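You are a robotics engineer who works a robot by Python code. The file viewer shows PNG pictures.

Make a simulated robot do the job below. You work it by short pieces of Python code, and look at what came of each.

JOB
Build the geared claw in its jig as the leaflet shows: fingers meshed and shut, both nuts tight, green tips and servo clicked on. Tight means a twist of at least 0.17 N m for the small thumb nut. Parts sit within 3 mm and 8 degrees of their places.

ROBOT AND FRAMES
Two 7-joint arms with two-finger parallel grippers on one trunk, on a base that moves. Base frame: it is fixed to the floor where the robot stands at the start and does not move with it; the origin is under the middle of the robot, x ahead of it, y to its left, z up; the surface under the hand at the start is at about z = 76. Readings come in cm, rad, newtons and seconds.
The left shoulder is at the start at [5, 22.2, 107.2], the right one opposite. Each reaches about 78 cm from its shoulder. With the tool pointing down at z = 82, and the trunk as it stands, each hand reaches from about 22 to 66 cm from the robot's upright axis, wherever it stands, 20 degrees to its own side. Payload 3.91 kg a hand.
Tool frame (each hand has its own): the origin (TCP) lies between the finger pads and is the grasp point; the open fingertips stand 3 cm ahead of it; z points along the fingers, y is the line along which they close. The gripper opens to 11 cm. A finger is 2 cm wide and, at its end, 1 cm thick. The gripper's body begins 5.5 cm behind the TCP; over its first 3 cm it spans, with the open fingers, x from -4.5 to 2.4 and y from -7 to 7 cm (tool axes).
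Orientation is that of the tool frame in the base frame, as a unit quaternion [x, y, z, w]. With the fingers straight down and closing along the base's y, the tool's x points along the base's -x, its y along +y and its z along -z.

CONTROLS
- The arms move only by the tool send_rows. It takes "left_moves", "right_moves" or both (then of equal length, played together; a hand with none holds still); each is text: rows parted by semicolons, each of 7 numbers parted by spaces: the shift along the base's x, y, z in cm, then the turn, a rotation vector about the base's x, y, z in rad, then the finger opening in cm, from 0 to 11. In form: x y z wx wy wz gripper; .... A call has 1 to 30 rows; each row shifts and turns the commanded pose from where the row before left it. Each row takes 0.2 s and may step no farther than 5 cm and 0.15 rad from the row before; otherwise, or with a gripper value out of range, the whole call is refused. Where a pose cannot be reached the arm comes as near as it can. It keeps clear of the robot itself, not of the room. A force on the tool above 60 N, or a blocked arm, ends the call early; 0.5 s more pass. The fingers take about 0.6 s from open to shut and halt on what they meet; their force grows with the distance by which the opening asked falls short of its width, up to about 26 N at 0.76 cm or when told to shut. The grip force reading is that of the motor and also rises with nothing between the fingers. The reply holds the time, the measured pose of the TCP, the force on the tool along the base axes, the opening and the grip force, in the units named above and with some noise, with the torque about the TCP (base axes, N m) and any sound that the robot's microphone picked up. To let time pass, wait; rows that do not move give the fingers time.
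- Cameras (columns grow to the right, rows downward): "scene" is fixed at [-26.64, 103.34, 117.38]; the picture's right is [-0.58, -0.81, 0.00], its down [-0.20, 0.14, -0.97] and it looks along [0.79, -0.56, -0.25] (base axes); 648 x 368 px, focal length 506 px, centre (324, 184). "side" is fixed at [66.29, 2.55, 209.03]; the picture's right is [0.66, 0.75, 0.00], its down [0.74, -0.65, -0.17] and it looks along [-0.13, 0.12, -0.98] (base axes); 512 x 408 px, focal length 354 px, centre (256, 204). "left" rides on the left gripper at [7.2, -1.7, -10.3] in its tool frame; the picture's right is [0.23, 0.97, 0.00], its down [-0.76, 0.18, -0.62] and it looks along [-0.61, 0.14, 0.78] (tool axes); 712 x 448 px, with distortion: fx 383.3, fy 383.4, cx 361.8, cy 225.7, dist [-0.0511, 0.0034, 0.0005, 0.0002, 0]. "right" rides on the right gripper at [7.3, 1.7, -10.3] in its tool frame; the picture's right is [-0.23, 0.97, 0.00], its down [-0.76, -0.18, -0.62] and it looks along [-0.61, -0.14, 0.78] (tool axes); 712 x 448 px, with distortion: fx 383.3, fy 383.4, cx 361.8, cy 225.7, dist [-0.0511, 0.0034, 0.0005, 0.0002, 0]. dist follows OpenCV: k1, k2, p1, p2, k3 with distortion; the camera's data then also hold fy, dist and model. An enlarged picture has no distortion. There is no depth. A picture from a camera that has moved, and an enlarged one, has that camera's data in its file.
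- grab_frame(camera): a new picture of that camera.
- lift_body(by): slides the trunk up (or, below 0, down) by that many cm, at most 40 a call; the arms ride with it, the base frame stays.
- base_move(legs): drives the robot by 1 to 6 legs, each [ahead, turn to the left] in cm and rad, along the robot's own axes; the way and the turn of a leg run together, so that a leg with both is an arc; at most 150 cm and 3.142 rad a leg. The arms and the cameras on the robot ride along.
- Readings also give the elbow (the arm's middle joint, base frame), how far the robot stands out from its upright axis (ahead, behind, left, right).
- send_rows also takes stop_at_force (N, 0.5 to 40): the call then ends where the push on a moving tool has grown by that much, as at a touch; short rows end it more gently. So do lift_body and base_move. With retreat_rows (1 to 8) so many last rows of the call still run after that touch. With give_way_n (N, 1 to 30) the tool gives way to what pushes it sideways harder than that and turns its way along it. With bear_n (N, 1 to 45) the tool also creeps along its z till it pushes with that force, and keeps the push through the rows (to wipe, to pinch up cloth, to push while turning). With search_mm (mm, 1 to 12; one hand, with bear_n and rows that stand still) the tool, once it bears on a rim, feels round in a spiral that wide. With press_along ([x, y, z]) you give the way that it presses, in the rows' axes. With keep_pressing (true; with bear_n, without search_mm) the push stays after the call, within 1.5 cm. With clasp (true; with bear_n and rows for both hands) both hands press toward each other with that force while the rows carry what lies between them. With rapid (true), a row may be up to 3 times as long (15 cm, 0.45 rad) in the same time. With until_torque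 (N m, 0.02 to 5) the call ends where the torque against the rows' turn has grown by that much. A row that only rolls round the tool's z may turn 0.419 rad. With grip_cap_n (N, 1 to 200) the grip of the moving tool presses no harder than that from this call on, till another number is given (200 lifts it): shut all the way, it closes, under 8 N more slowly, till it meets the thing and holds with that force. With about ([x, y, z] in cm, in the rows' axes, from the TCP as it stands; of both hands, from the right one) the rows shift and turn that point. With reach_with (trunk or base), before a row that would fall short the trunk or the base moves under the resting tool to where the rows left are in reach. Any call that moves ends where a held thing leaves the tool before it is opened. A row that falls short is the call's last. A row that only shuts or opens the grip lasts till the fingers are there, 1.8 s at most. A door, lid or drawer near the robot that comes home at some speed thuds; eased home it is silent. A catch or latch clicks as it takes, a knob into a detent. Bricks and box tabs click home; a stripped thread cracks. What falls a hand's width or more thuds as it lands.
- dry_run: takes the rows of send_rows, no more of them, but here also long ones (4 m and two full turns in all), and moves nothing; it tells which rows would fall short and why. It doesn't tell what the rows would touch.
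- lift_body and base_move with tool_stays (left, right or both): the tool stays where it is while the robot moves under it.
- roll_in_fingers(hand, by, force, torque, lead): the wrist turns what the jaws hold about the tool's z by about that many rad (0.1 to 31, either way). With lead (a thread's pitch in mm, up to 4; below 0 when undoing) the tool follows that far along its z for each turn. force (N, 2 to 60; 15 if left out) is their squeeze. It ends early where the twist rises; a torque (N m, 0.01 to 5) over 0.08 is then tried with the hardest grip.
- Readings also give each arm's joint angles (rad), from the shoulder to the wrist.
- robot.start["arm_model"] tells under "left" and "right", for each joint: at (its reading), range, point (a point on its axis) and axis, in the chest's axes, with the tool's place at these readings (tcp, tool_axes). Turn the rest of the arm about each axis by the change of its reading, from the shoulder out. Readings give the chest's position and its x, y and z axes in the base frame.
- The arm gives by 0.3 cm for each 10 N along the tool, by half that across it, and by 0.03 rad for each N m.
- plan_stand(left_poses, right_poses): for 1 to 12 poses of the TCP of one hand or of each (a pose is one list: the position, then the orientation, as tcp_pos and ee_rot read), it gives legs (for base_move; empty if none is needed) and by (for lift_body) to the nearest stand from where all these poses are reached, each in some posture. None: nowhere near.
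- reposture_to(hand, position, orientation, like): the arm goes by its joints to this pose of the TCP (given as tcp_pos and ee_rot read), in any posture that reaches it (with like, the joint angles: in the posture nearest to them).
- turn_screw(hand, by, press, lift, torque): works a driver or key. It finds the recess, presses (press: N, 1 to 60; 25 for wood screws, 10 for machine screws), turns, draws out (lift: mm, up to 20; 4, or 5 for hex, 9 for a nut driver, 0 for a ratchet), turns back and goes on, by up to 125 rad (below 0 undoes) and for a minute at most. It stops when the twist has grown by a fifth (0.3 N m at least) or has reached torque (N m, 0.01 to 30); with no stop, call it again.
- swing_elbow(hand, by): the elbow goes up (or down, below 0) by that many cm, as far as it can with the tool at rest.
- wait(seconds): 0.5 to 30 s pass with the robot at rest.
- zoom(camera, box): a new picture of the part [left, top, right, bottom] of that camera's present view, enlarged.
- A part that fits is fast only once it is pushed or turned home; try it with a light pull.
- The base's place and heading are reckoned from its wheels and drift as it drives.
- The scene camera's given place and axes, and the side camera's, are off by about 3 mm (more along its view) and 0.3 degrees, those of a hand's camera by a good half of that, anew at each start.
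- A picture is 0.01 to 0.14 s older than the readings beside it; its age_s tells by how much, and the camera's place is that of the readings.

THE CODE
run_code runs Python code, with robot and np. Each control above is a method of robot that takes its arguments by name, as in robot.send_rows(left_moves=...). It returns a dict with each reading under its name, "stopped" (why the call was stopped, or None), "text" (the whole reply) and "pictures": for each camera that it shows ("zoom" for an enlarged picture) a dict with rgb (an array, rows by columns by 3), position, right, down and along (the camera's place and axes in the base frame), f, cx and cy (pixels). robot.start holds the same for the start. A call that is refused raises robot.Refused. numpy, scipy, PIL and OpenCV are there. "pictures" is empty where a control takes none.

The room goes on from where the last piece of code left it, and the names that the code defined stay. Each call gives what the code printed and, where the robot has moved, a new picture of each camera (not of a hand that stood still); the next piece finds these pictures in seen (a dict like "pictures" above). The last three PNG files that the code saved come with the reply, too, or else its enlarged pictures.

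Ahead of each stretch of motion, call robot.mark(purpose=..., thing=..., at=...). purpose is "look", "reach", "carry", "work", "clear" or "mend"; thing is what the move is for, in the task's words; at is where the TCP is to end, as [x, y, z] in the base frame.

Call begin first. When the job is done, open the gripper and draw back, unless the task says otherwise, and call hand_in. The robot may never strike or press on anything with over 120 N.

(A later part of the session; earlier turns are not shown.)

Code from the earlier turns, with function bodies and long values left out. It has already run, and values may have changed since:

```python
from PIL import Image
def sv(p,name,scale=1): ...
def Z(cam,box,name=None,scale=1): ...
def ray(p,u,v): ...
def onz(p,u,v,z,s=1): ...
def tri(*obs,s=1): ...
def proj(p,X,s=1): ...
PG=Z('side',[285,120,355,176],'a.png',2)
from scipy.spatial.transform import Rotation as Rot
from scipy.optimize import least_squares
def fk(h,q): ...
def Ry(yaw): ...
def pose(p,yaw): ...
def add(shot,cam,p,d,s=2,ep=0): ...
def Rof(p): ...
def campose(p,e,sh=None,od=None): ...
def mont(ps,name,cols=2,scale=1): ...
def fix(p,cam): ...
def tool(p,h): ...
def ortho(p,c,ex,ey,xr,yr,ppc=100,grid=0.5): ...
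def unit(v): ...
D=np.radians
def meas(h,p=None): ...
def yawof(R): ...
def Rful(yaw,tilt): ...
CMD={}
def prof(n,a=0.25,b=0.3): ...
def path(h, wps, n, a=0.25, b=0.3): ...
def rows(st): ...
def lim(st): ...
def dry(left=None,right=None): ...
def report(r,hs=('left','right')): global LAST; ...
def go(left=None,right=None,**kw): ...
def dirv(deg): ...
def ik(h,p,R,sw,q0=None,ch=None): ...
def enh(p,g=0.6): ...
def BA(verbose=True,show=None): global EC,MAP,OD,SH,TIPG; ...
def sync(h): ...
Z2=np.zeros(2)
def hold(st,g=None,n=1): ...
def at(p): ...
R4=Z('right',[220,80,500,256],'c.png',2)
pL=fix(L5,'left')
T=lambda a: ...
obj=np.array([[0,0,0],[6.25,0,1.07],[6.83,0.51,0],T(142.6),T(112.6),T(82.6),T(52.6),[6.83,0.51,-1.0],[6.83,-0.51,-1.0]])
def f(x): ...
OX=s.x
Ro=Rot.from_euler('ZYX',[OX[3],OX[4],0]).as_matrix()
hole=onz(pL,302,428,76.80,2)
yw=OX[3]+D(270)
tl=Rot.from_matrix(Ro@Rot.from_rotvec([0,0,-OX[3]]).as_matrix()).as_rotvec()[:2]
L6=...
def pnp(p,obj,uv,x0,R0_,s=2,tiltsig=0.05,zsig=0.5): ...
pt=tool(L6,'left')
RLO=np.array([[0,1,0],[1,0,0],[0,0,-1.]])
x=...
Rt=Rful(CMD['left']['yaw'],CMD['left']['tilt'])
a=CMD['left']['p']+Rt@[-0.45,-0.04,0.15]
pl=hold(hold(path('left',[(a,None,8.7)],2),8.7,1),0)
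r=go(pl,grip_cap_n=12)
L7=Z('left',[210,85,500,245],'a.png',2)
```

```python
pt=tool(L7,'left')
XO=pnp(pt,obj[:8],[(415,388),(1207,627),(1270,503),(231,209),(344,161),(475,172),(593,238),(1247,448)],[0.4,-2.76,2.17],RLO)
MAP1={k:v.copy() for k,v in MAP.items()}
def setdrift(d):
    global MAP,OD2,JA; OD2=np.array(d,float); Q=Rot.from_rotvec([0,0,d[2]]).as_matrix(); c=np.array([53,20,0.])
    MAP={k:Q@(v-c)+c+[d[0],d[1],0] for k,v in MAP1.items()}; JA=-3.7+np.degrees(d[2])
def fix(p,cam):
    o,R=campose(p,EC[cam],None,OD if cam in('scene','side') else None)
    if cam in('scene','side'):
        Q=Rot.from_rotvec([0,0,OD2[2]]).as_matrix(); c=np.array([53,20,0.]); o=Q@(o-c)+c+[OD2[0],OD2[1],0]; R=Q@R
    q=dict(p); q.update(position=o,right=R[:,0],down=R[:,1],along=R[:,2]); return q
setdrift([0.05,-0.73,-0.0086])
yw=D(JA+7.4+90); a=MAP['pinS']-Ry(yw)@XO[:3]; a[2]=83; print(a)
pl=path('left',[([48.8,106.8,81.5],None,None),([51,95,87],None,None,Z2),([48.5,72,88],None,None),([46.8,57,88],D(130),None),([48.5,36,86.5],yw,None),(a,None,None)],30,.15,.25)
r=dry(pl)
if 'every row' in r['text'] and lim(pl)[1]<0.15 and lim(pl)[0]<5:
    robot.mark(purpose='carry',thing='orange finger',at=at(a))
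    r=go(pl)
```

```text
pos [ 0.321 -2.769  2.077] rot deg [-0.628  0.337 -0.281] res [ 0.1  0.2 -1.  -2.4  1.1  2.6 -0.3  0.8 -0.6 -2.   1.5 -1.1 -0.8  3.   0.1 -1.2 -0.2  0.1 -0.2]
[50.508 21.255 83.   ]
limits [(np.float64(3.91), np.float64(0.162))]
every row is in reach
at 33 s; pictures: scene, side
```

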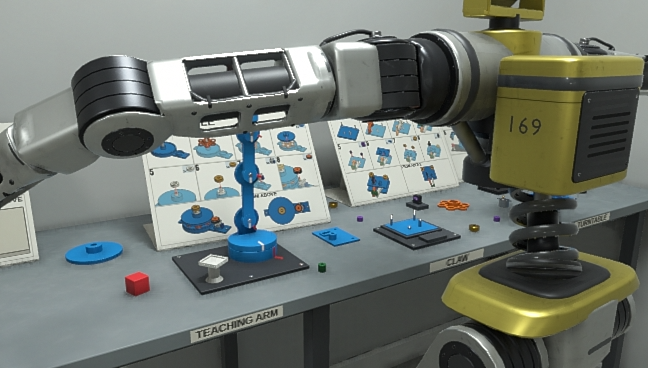

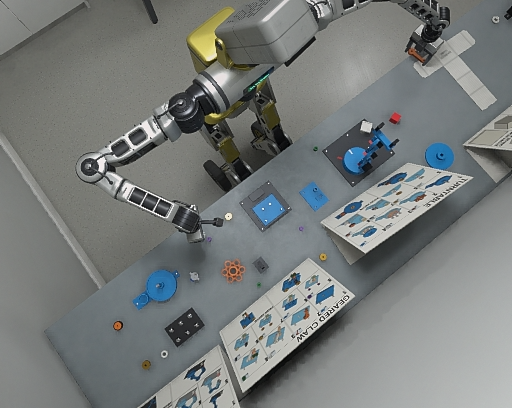

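```python
def ok(left=None,right=None):
    kw={h+'_moves':rows(s) for h,s in(('left',left),('right',right)) if s}
    L=[lim(s) for s in(left,right) if s]; t=robot.dry_run(**kw)['text']
    good='every row' in t and all(l[0]<5 and l[1]<0.15 for l in L)
    if not good: print('NOT OK',L,t)
    return good
pl=path('left',[([48.8,106.8,81.5],None,None),([51,95,87],None,None,Z2),([48.5,72,88],None,None),([46.8,57,88],D(143),None),([48.8,33,86.3],yw,None),(a,None,None)],30,.15,.25)
if ok(pl):
    robot.mark(purpose='carry',thing='orange finger',at=at(a))
    r=go(pl)
    L8=Z('left',[150,20,510,246],'a.png',2); S8=Z('scene',[365,190,473,251],'b.png',2)
```

```text
t 39.5 stopped: None | left joints allow a turn about the tool's z of: [2.967, -2.967] | chest [16.98, 38.28, 114.1]
  left cmd [50.508 21.255 83.   ] 93.21 cam [50.439 21.007 82.926] 93.05 [0.003 0.002] read [50.63, 20.83, 83.03] 
     F [0.0, -0.5, 0.2] T [-0.03, -0.01, 0.0] grip 8.06 10.3 elbow [49.65, 48.84, 109.39] q [1.414, -0.314, -1.831, 1.239, -1.649, 1.325, 0.086]
at 39 s; pictures: scene, left, side, a.png, b.png
```

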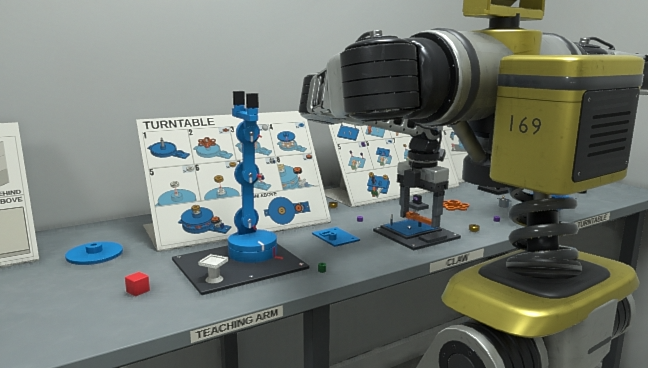

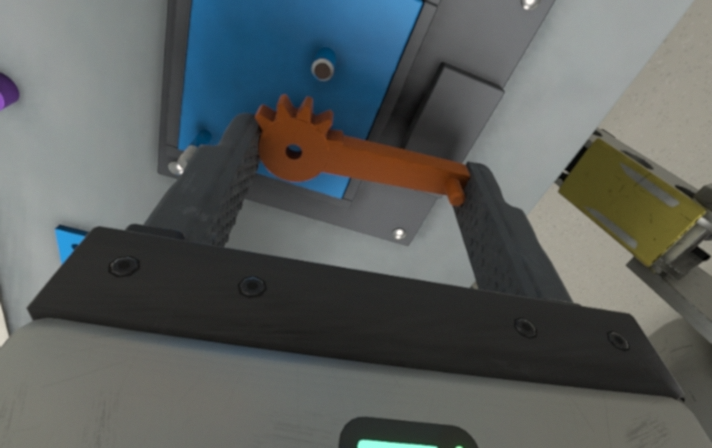

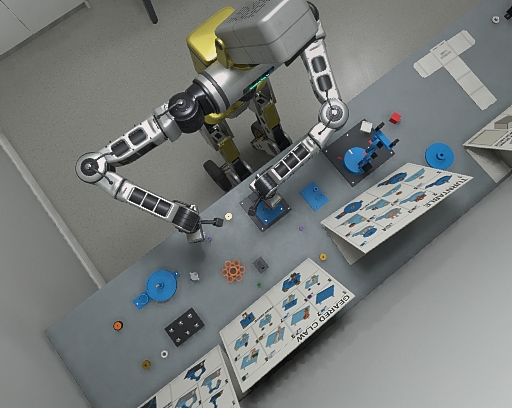

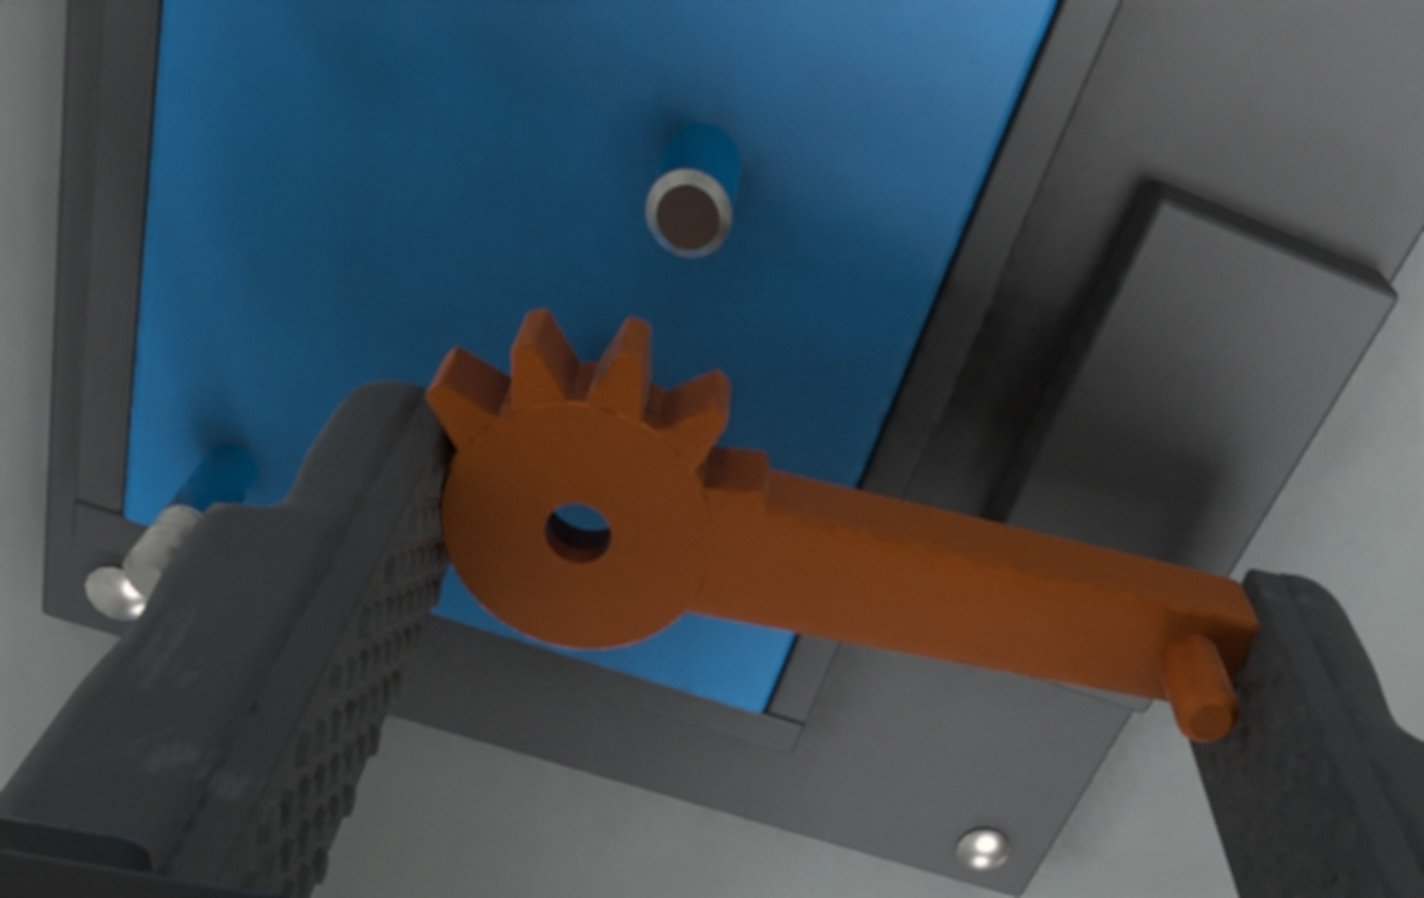

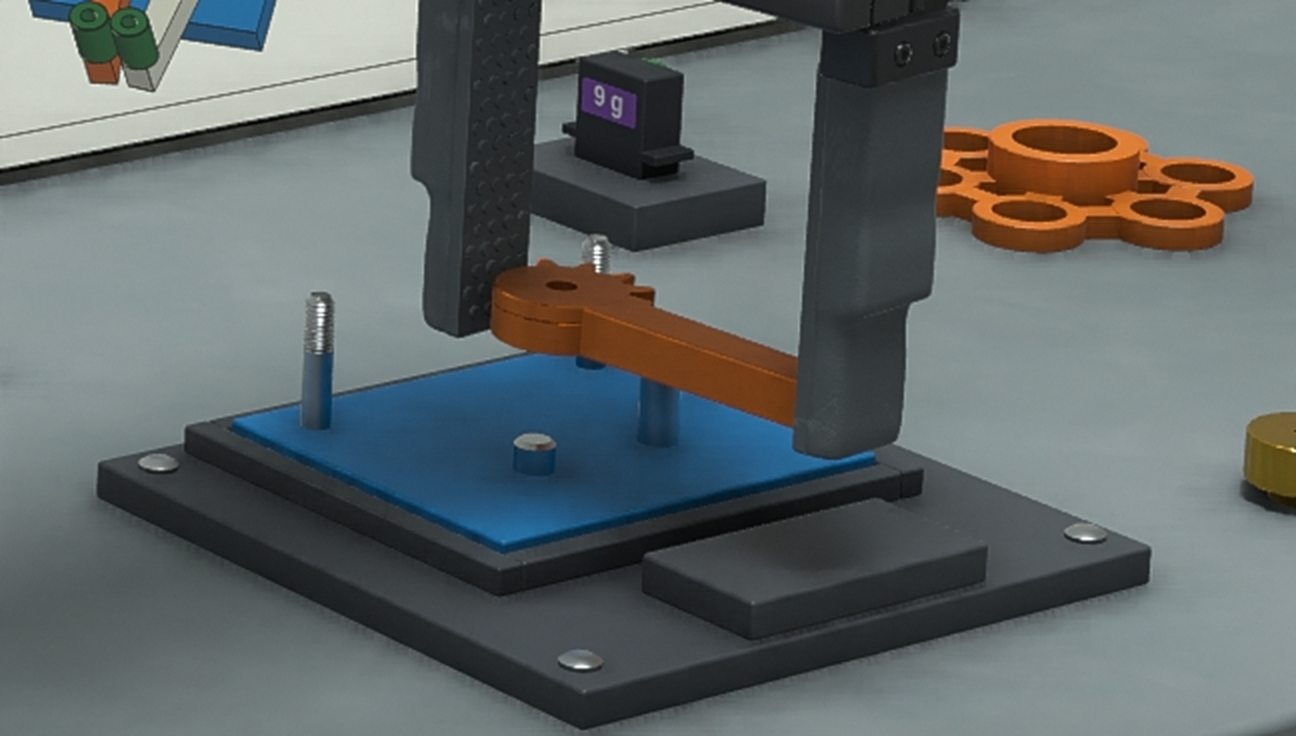

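```python
def locate(p,h,pts,s=2,extra=None,ysig=0.02,zsig=0.3,tsig=0.002,verbose=True):
    # true tool pose in the map frame from landmarks in one hand picture (+ tool points seen by the scene camera)
    t0,R0_=meas(h,p); pt=tool(p,h); X=np.array([MAP[n] if isinstance(n,str) else n for n in pts]); uv=np.array(list(pts.values()),float)
    def f(x):
        R=Rot.from_rotvec(x[3:]).as_matrix()@R0_; t=t0+x[:3]
        out=np.r_[(proj(pt,(X-t)@R,s)-uv).ravel()/(0.015*p['f']*s/16),x[2]/zsig,x[3:5]/tsig,x[5]/ysig]
        if extra:
            for sp,q,w in extra: out=np.r_[out,(proj(fix(sp,'scene'),t+R@np.array(q),2)[0]-w)/1.5]
        return out
    r=least_squares(f,np.zeros(6)); x=r.x
    if verbose: print('locate: off',x[:3],np.degrees(x[3:]),'res',r.fun.round(1))
    return t0+x[:3],Rot.from_rotvec(x[3:]).as_matrix()@R0_,x
pts=dict(pinL=(688,217),dfr=(1163,199),dnr=(1397,296),pnl=(763,712),pfl=(125,518),jnl=(1019,896),jfl=(44,612),dnl=(1144,712))
t,R,x=locate(L8,'left',pts)
print(proj(tool(L8,'left'),XO[:3],2),'obs 578,533')
H=t+R@XO[:3]; print('hole',H,'pin',MAP['pinS'],'scene pred',proj(fix(S8,'scene'),[H,MAP['pinS'],MAP['stL']],2),'obs (562,286),(535,438),(320,295)')
print('tips',proj(fix(S8,'scene'),np.array([[-.98,-4.13,3.02],[-.98,4.13,3.02]])@R.T+t,2),'obs (459,337),(793,452)')
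```

```text
locate: off [ 0.189 -0.239  0.085] [ 0.087 -0.043  0.116] res [ 0.8 -1.3 -1.   2.3  1.2 -1.6 -0.8  1.2 -0.  -0.9 -0.6 -0.4  0.4  1.4 -0.4 -0.5  0.3  0.8 -0.4  0.1]
[[577.955 532.244]] obs 578,533
hole [53.419 20.607 80.944] pin [53.291 21.09  78.177] scene pred [[554.394 298.155]
 [534.78  439.983]
 [320.206 294.62 ]] obs (562,286),(535,438),(320,295)
tips [[453.824 339.845]
 [789.977 452.379]] obs (459,337),(793,452)
at 39 s; pictures: none, as the robot has not moved
```

```python
def world(p,h,t,R):
    q=tool(p,h); q.update(position=t+R@q['position'],right=R@q['right'],down=R@q['down'],along=R@q['along']); return q
H,e=tri((world(L8,'left',t,R),578,533),(fix(S8,'scene'),562,286+1),s=2); print(H,e,'in tool',R.T@(H-t),'to pin',MAP['pinS']-H)
print('tip corner in tool',onz(tool(L7,'left'),1258,436,3.02,2))
t2,R2_,x2=locate(L8,'left',pts,extra=[(S8,[-.98,-4.13,3.02],(459,337)),(S8,[-.98,4.13,3.02],(793,452))])
H,e=tri((world(L8,'left',t2,R2_),578,533),(fix(S8,'scene'),562,286+1),s=2); print(H,e,'in tool',R2_.T@(H-t2),'to pin',MAP['pinS']-H)
print('thickness',onz(fix(S8,'scene'),585,307,80,2), np.linalg.norm(np.diff(proj(fix(S8,'scene'),[[52.2,21,81.1],[52.2,21,80.1]],2),axis=0)))
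```

```text
[53.389 20.474 81.163] [0.023067879413875385, 0.023067879413893395] in tool [ 0.451 -2.733  1.857] to pin [-0.099  0.616 -2.986]
tip corner in tool [0.967 4.111 3.02 ]
locate: off [ 0.181 -0.252  0.101] [ 0.106 -0.096  0.101] res [ 0.2 -1.  -1.7  2.7  0.4 -1.3 -1.   1.1  0.4 -1.  -0.8 -0.5  1.   1.2 -0.9 -0.5  0.3  0.9 -0.8  0.1 -3.   1.2 -1.6 -0.2]
[53.385 20.474 81.163] [0.02014681384807683, 0.020146813848055452] in tool [ 0.439 -2.737  1.876] to pin [-0.095  0.616 -2.986]
thickness [54.703 18.377 80.   ] 49.63292294499372
at 39 s; pictures: none, as the robot has not moved
```

```python
def step(h,d,dyaw=0,g=None,n=4,dt=None,a=.25,b=.5):
    c=CMD[h]; return path(h,[(c['p']+np.array(d),c['yaw']+D(dyaw),g,c['tilt']+(0 if dt is None else np.array(dt)))],n,a,b)
pl=step('left',[-0.1,0.6,-1.7],-0.25)
robot.mark(purpose='carry',thing='orange finger',at=at(pl[-1]['p']))
r=go(pl)
L9=Z('left',[150,20,510,246],'a.png',2); S9=Z('scene',[385,205,449,241],'b.png',2)
```

```text
t 40.6 stopped: None | left joints allow a turn about the tool's z of: [2.967, -2.967] | chest [16.98, 38.3, 114.1]
  left cmd [50.408 21.855 81.3  ] 92.96 cam [50.404 21.783 81.203] 93.09 [0.005 0.   ] read [50.54, 21.69, 81.25] 
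     F [-0.2, 0.6, 0.1] T [0.02, 0.02, -0.02] grip 8.06 10.0 elbow [49.55, 49.2, 108.47] q [1.388, -0.293, -1.862, 1.257, -1.674, 1.295, 0.094]
at 41 s; pictures: scene, left, side, a.png, b.png
```

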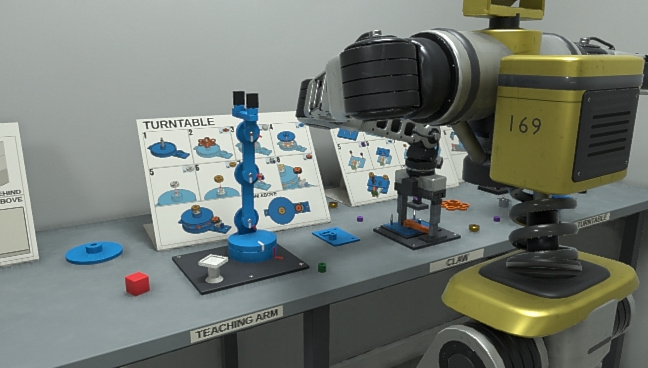

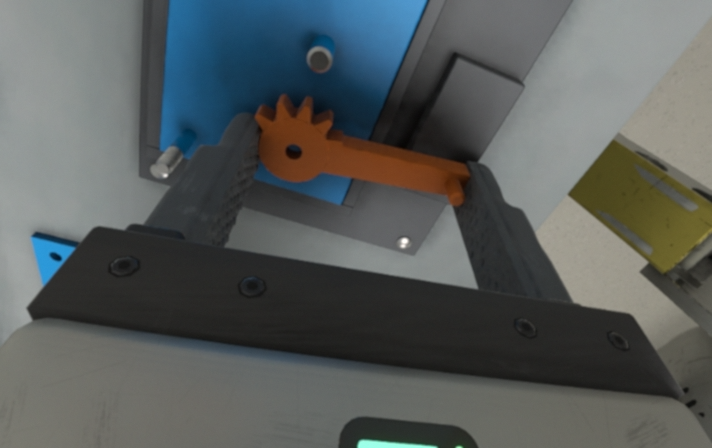

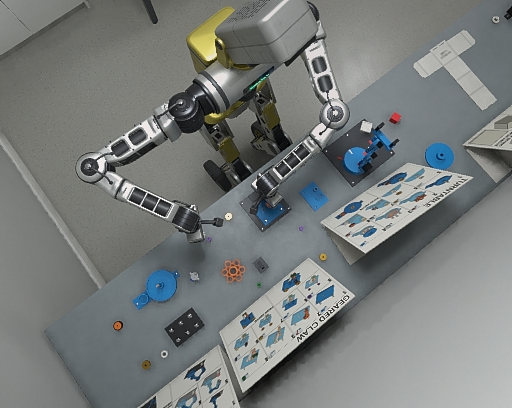

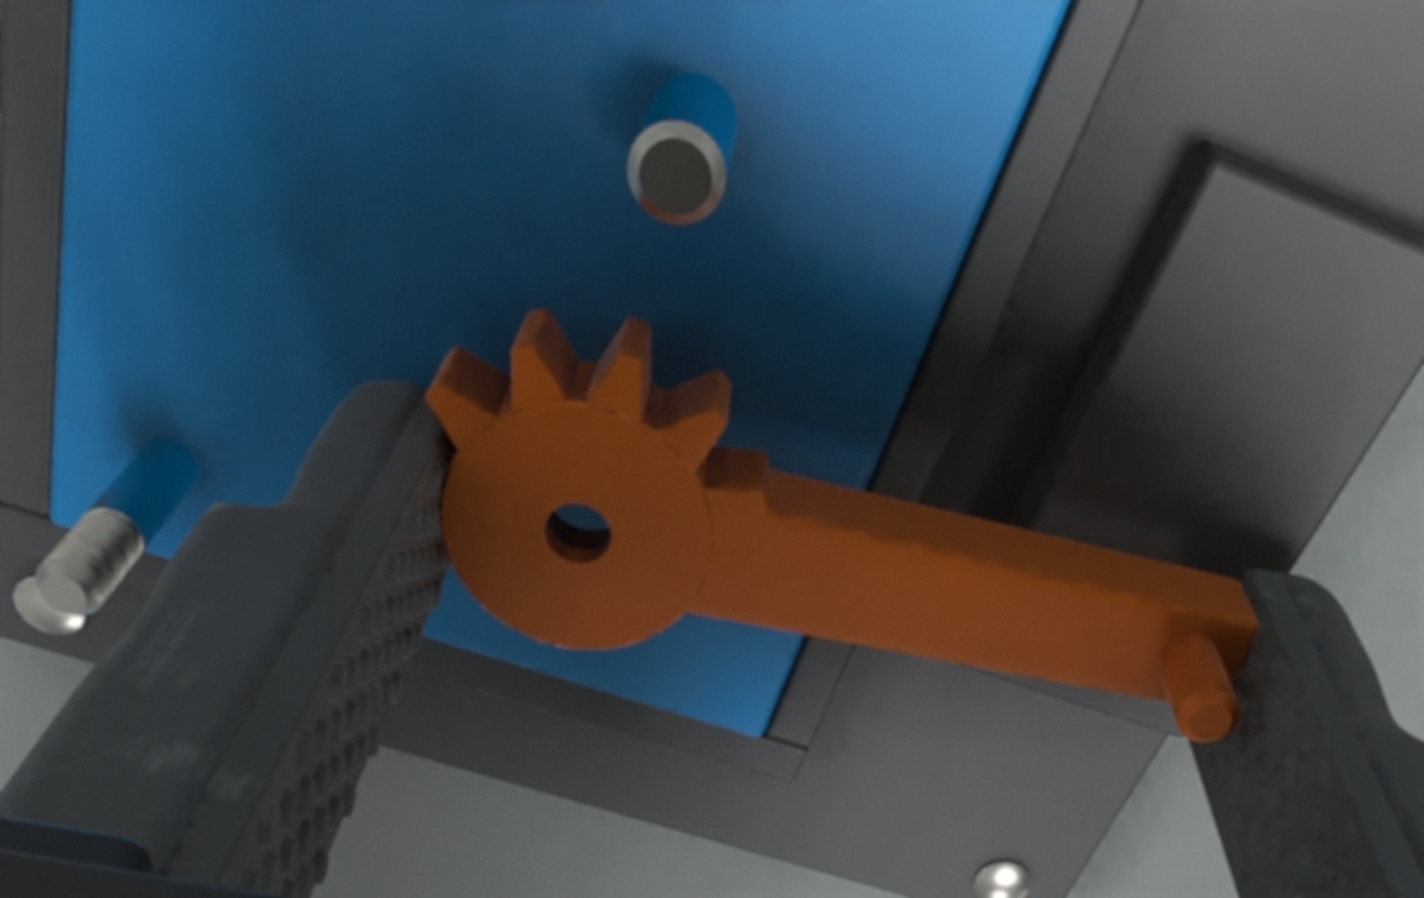

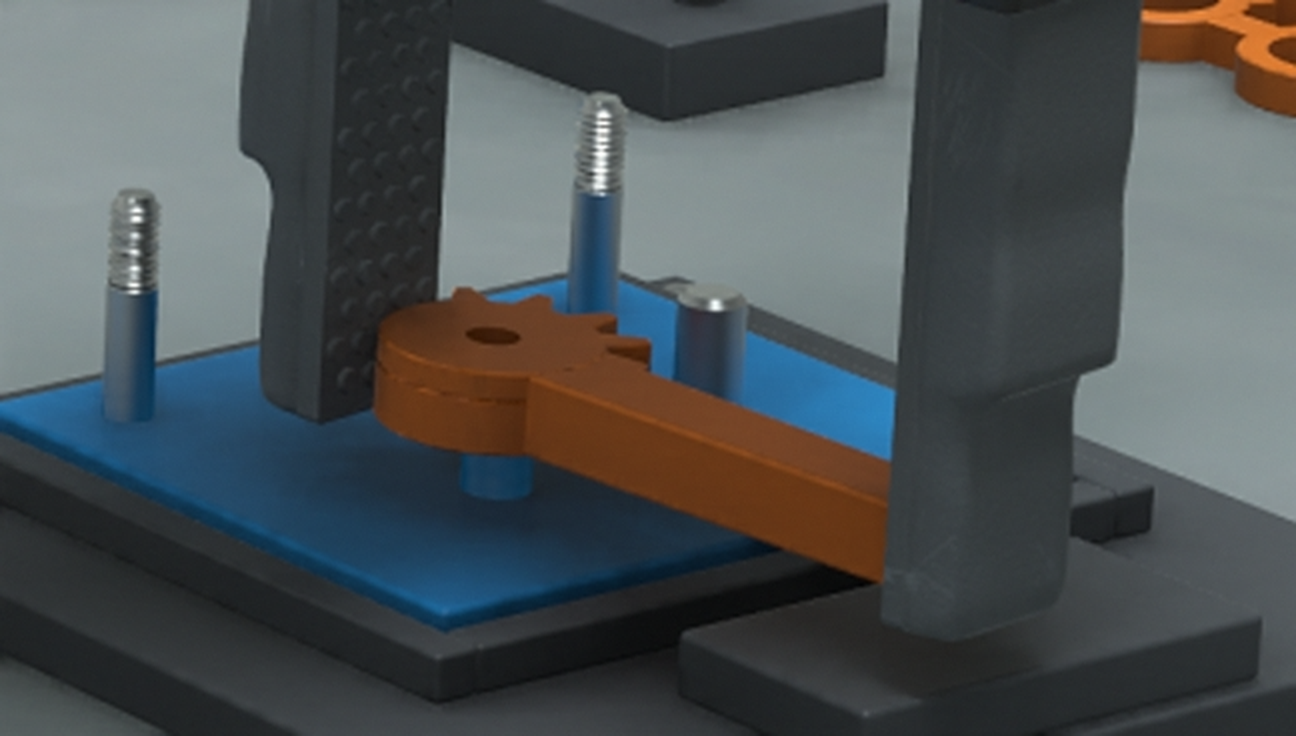

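```python
pts=dict(pinL=(675,176),dfr=(1217,163),pnl=(762,738),pfl=(52,521),stL=(58,599))
t,R,x=locate(L9,'left',pts)
H,e=tri((world(L9,'left',t,R),578,533),(fix(S9,'scene'),493,336+1),s=2); print(H,e,'in tool',R.T@(H-t),'to pin',MAP['pinS']-H, np.degrees(yawof(R)),t)
print(proj(fix(S9,'scene'),[MAP['pinS']*[1,1,0]+[0,0,77.55],MAP['pinS']*[1,1,0]+[0,0,H[2]],MAP['pinL'],MAP['stL']],2))
print('tips',proj(fix(S9,'scene'),np.array([[-.98,-4.13,3.02],[-.98,4.13,3.02]])@R.T+t,2),'obs (322,423),(880,630)')
```

```text
locate: off [ 0.079 -0.173  0.03 ] [ 0.192 -0.03  -0.109] res [-0.  -1.  -0.4  0.3  0.3  1.4 -1.7  2.1  1.6 -2.   0.1  1.7 -0.3 -0.1]
[53.258 21.284 79.46 ] [0.0030743101172251734, 0.0030743101172204974] in tool [ 0.476 -2.744  1.787] to pin [ 0.032 -0.194 -1.283] 92.98044028313524 [50.483 21.609 81.233]
[[494.976 490.338]
 [502.737 332.983]
 [711.404 293.015]
 [135.418 193.505]]
tips [[310.84  432.3  ]
 [874.375 633.228]] obs (322,423),(880,630)
at 41 s; pictures: none, as the robot has not moved
```

```python
c=CMD['left']['p']
pl=path('left',[(c+[0.03,-0.2,-0.05],None,None)],2); CMD0=CMD['left']; 
pl=hold(pl,None,1)+[dict(pl[-1],p=pl[-1]['p']-[0,0,z]) for z in(0.15,0.3,0.45,0.6,0.75,0.88,0.98)]
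robot.mark(purpose='carry',thing='orange finger',at=at(pl[-1]['p']))
r=go(pl,stop_at_force=5)
L9=Z('left',[150,20,510,246],'a.png',2); S9=Z('scene',[385,205,449,241],'b.png',2)
```

```text
t 43.2 stopped: stopped in row 10 (left hand): the force on the tool changed by as much as was asked; the commanded pose now lies on the row's line, as far along as the tool got | left joints allow a turn about the tool's z of: [2.967, -2.967] / stopped in row 10 (left hand): the force on the tool changed by as much as was asked; the commanded pose now lies on the row's line, as far along as the tool got | chest [16.98, 38.29, 114.1]
  left cmd [50.438 21.655 80.27 ] 92.96 cam [50.355 21.598 80.585] 93.06 [0.004 0.002] read [50.34, 21.46, 80.66] 
     F [0.4, 0.3, 0.8] T [-0.02, 0.02, 0.02] grip 8.06 9.1 elbow [49.21, 48.87, 107.95] q [1.374, -0.304, -1.871, 1.236, -1.679, 1.286, 0.087]
at 43 s; pictures: scene, left, side, a.png, b.png
```

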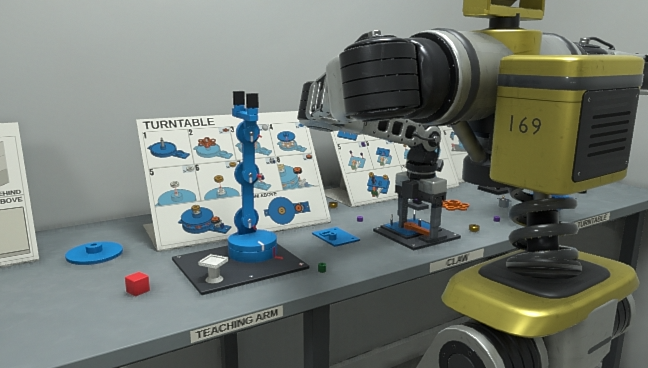

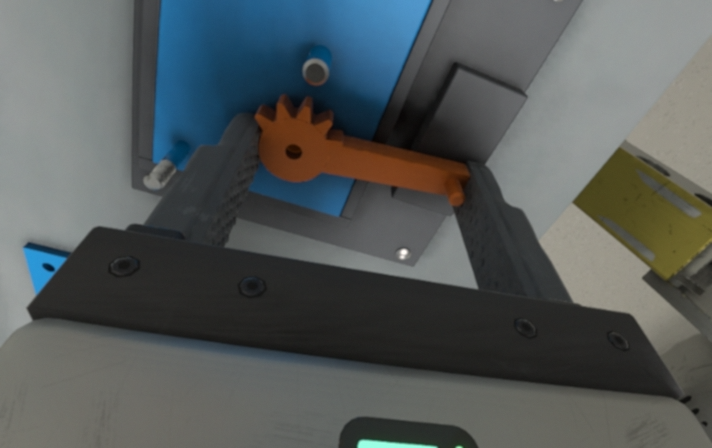

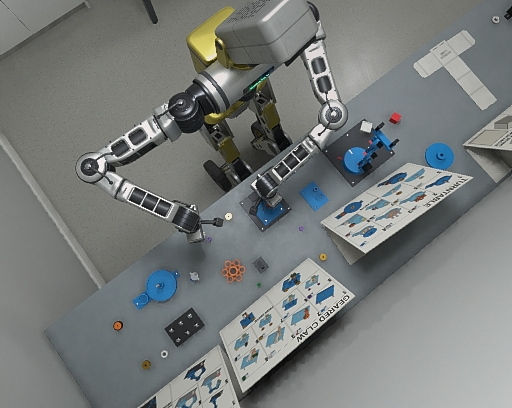

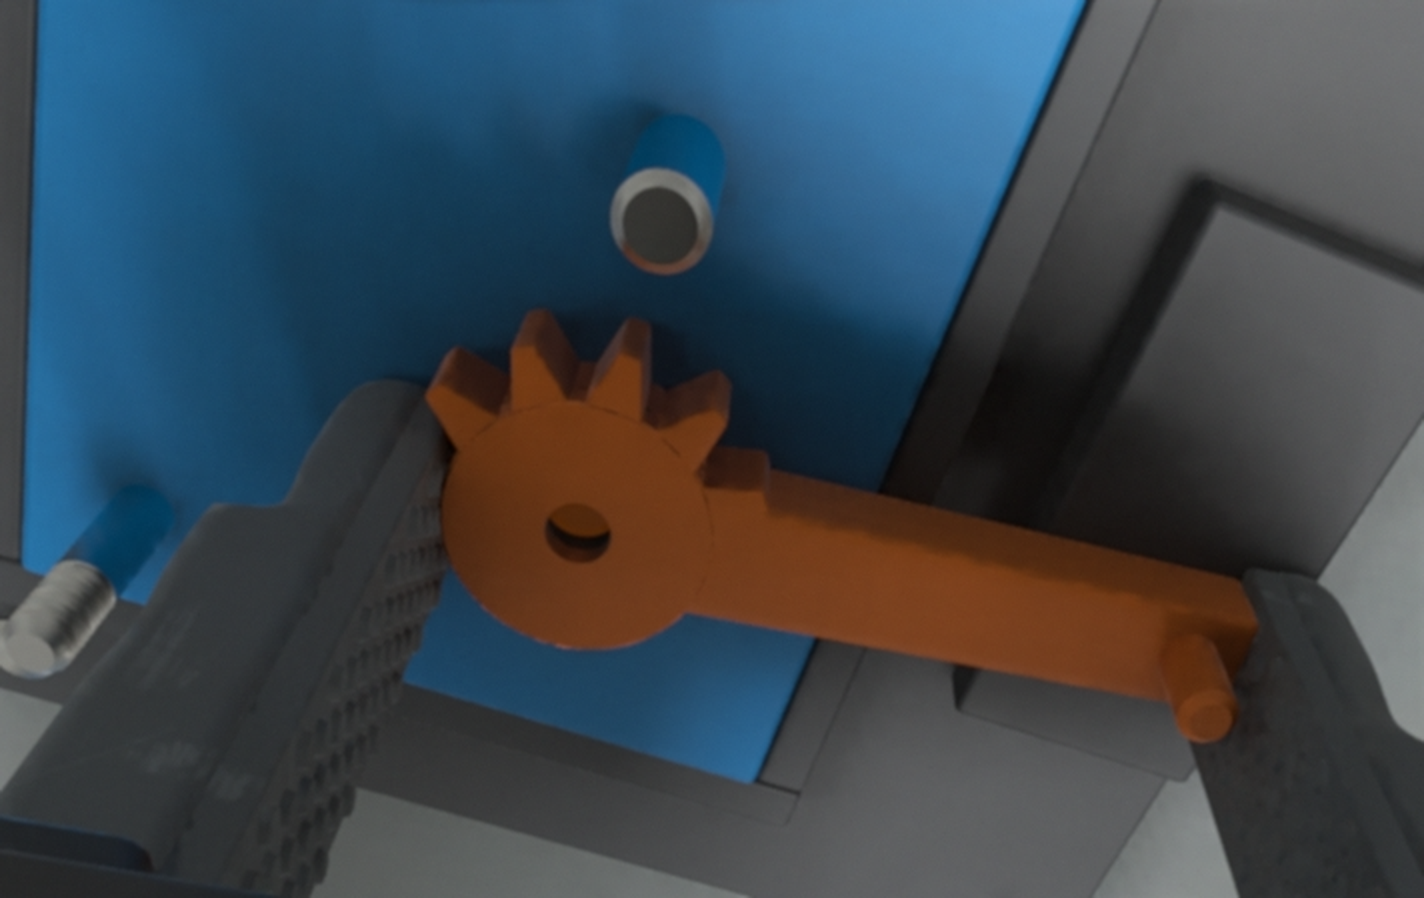

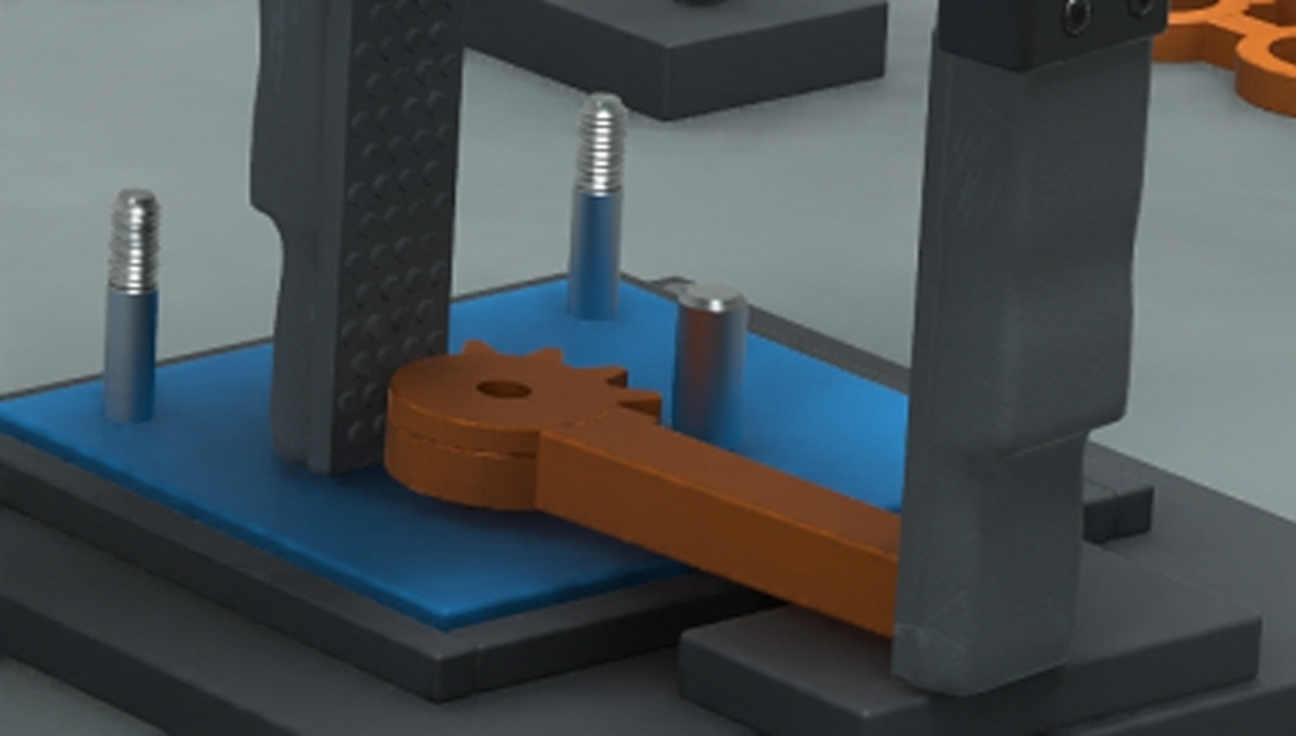

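```python
sync('left')
pl=step('left',[0,0,-0.2],n=2); pl=hold(hold(pl,None,1),9.0,1)
robot.mark(purpose='carry',thing='orange finger',at=at(pl[-1]['p']))
r=go(pl)
print('corner',onz(fix(PG,'side'),545,452,76.8,2)-MAP['gr1'])
# white finger in the right hand
RRW=np.array([[0,-1,0],[-1,0,0],[0,0,-1.]])
objW=np.array([[0,0,0],[6.235,0,1.07],[6.81,-0.51,0],T(-127.6),T(-97.6),T(-67.6),T(-37.6),[6.81,-0.51,-1.0]])
XW=pnp(tool(R4,'right'),objW,[(1079,373),(229,623),(166,495),(1222,148),(1085,123),(950,172),(854,272),(188,436)],[0.1,2.78,2.1],RRW)
L9=Z('left',[150,20,510,246],'a.png',2); S9=Z('scene',[385,205,449,241],'b.png',2); R6=Z('right',[220,80,500,256],'c.png',2)
```

```text
t 44.3 stopped: None | left joints allow a turn about the tool's z of: [2.967, -2.967] | chest [16.96, 38.3, 114.1]
  left cmd [50.355 21.598 80.385] 93.06 cam [50.355 21.752 80.486] 93.09 [ 0.001 -0.002] read [50.64, 21.51, 80.52] 
     F [-0.4, -0.6, 4.9] T [0.02, 0.04, 0.0] grip 8.98 0.7 elbow [49.45, 49.13, 107.88] q [1.37, -0.3, -1.869, 1.232, -1.676, 1.285, 0.08]
corner [ 2.398  1.29  -0.704]
pos [0.11  2.775 2.176] rot deg [ 1.08  -0.724  0.575] res [-0.2  0.8  2.  -1.8 -2.1  1.9  0.7 -0.5  0.8 -0.1 -0.9 -0.4 -0.8  0.9  0.6 -0.7  0.4 -0.3  0.2]
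at 44 s; pictures: scene, left, side, a.png, b.png, c.png
```

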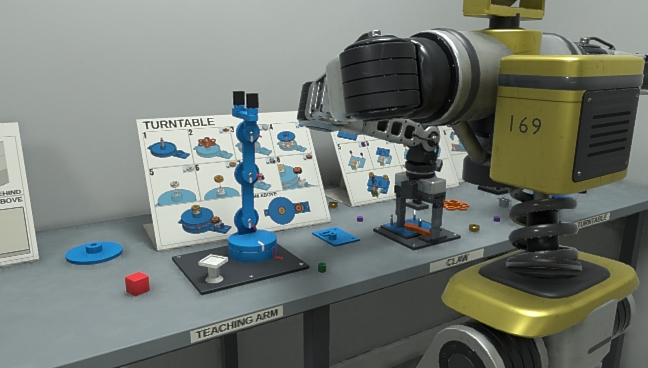

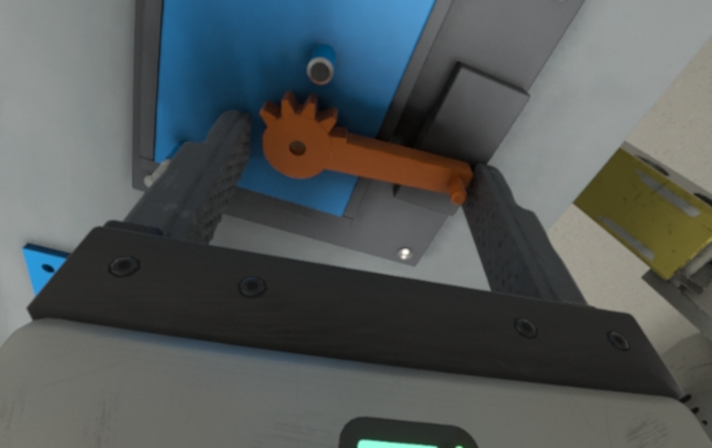

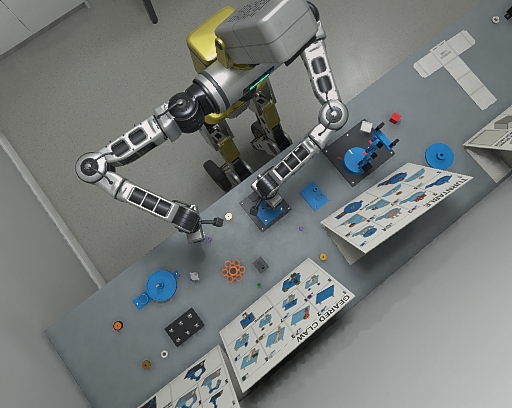

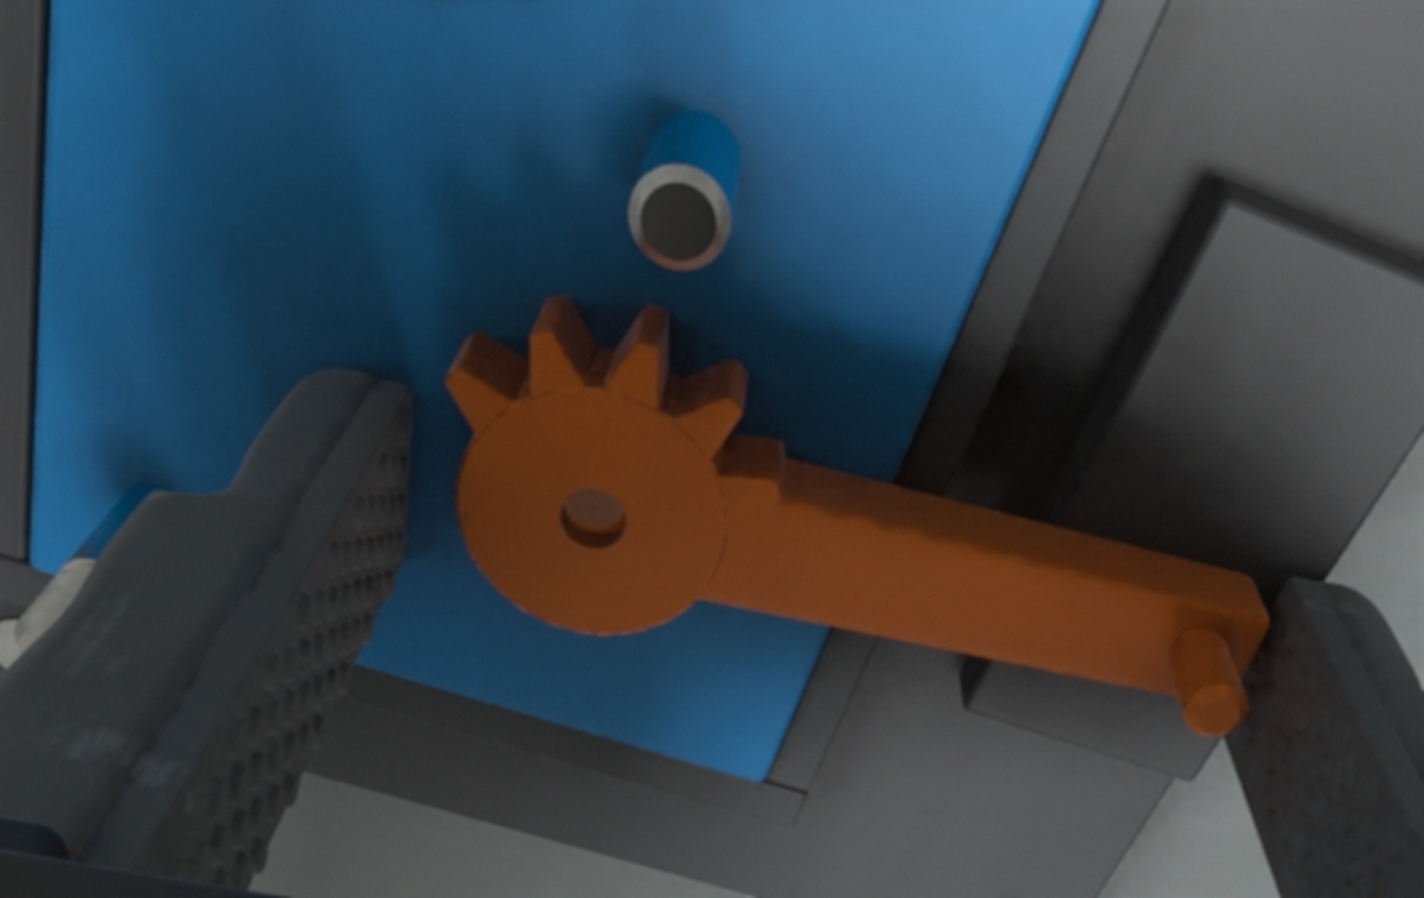

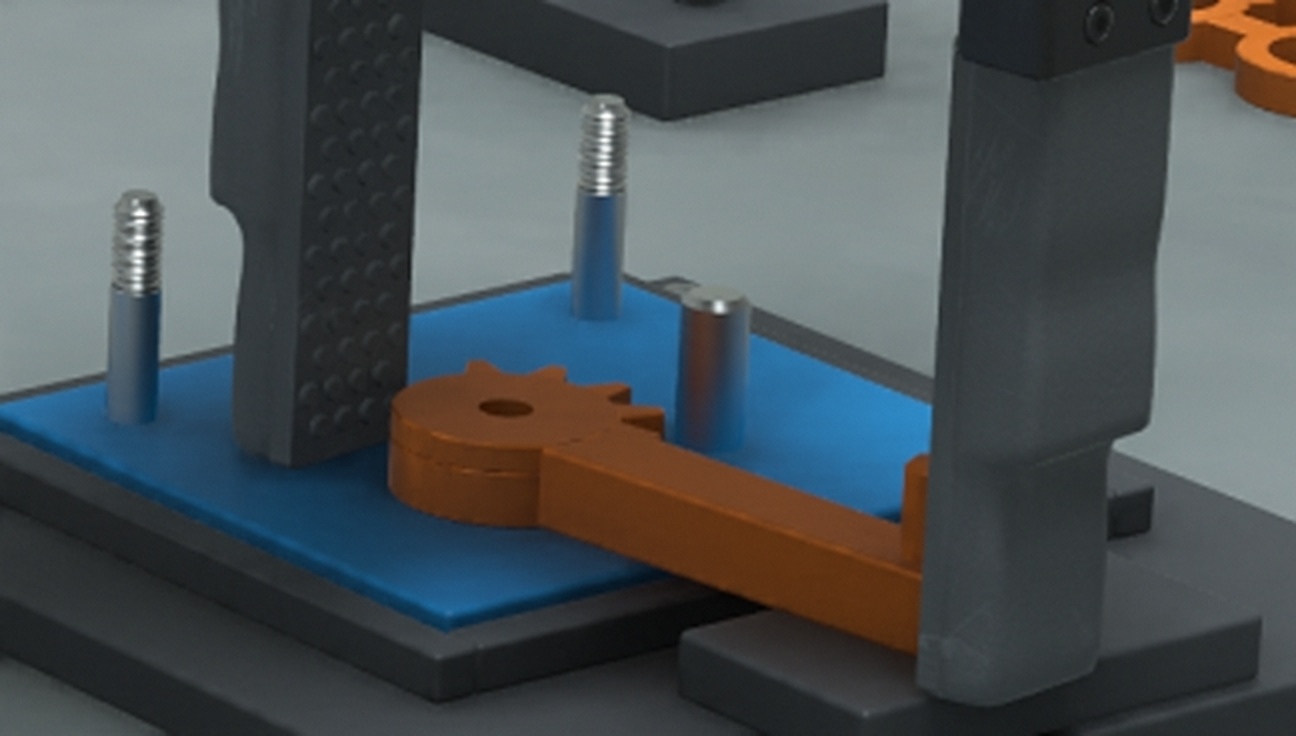

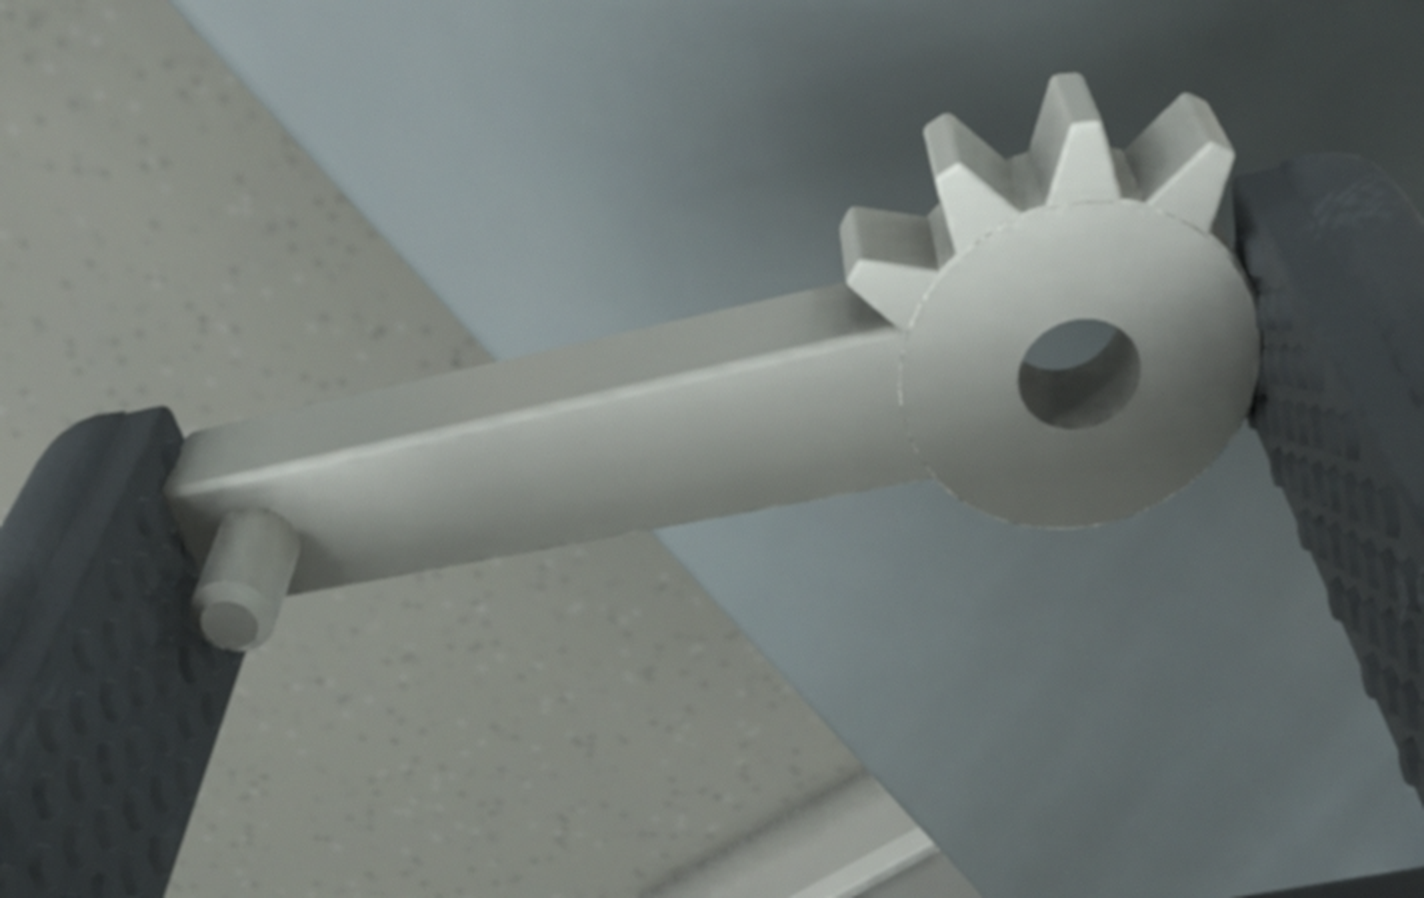

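```python
t,R,x=locate(L9,'left',dict(pinL=(678,221),dfr=(1228,200),pnl=(763,782),pfl=(31,566),dnl=(1192,781)))
w=world(L9,'left',t,R); a=onz(w,593,519,78.57,2); b=onz(w,1216,712,79.64,2); print(a,b,np.hypot(*(b-a)[:2]),np.degrees(np.arctan2((b-a)[1],(b-a)[0]))%360-JA-180, onz(w,1269,621,78.55,2))
OFF={'left':np.array([-0.1,0.18,-0.04]),'right':np.zeros(3)}
c=CMD['left']['p']; g=MAP['gr1']+OFF['left']; g[2]=82.5
pl=path('left',[(c+[0,0,3.5],CMD['left']['yaw'],9.0),([49.5,33,87],None,None,Z2),(g,D(35),3.0)],19,.25,.3)
yw=D(-101.4); b=MAP['pinL']-Ry(yw)@[0.17,2.76,2.08]; b[2]=83.0
pr=path('right',[([48.5,11,88],None,None),(b,yw,None,Z2)],14,.3,.45); pr=[pr[0]]*5+pr
if ok(pl,pr):
    robot.mark(purpose='carry',thing='white finger (right hand); the left hand reaches for a green tip',at=at(b))
    r=go(hold(pl,None,2),hold(pr,None,2))
    R7=Z('right',[200,0,600,250],'a.png',2); S9=Z('scene',[385,205,449,241],'b.png',2); L10=Z('left',[280,70,480,196],'c.png',2)
```

```text
locate: off [ 0.223 -0.295  0.155] [-0.012  0.062  0.06 ] res [-1.2 -1.4  0.8  2.4 -0.5  0.4  0.4  0.2  0.8 -1.7  0.5 -0.1  0.5  0.1]
[53.247 21.103 78.57 ] [47.05  20.864 79.64 ] 6.201334191524807 6.40192168287885 [46.484 20.317 78.55 ]
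t 48.7 stopped: None | left joints allow a turn about the tool's z of: [2.094, -4.014] / right joints allow a turn about the tool's z of: [3.142, -2.967] | chest [16.98, 38.29, 114.14]
  left cmd [48.808 49.611 82.5  ] 35.00 cam [48.836 49.716 82.393] 34.90 [-0.002 -0.002] read [48.89, 49.5, 82.37] 
     F [0.5, 0.7, 0.2] T [0.01, 0.03, -0.01] grip 3.07 0.0 elbow [47.5, 76.08, 112.46] q [1.545, 0.639, -2.025, 2.149, -1.857, 1.192, -0.944]
  right cmd [50.323 18.277 83.   ] -101.40 cam [50.36  18.453 82.9  ] -101.36 [-0.001  0.001] read [50.34, 18.6, 82.84] 
     F [0.0, 0.0, 0.3] T [-0.01, 0.01, 0.03] grip 7.98 25.9 elbow [40.8, -6.73, 111.75] q [1.484, 0.906, -1.936, 2.143, -1.862, 1.243, -0.098]
at 49 s; pictures: scene, right, left, side, a.png, b.png, c.png
```

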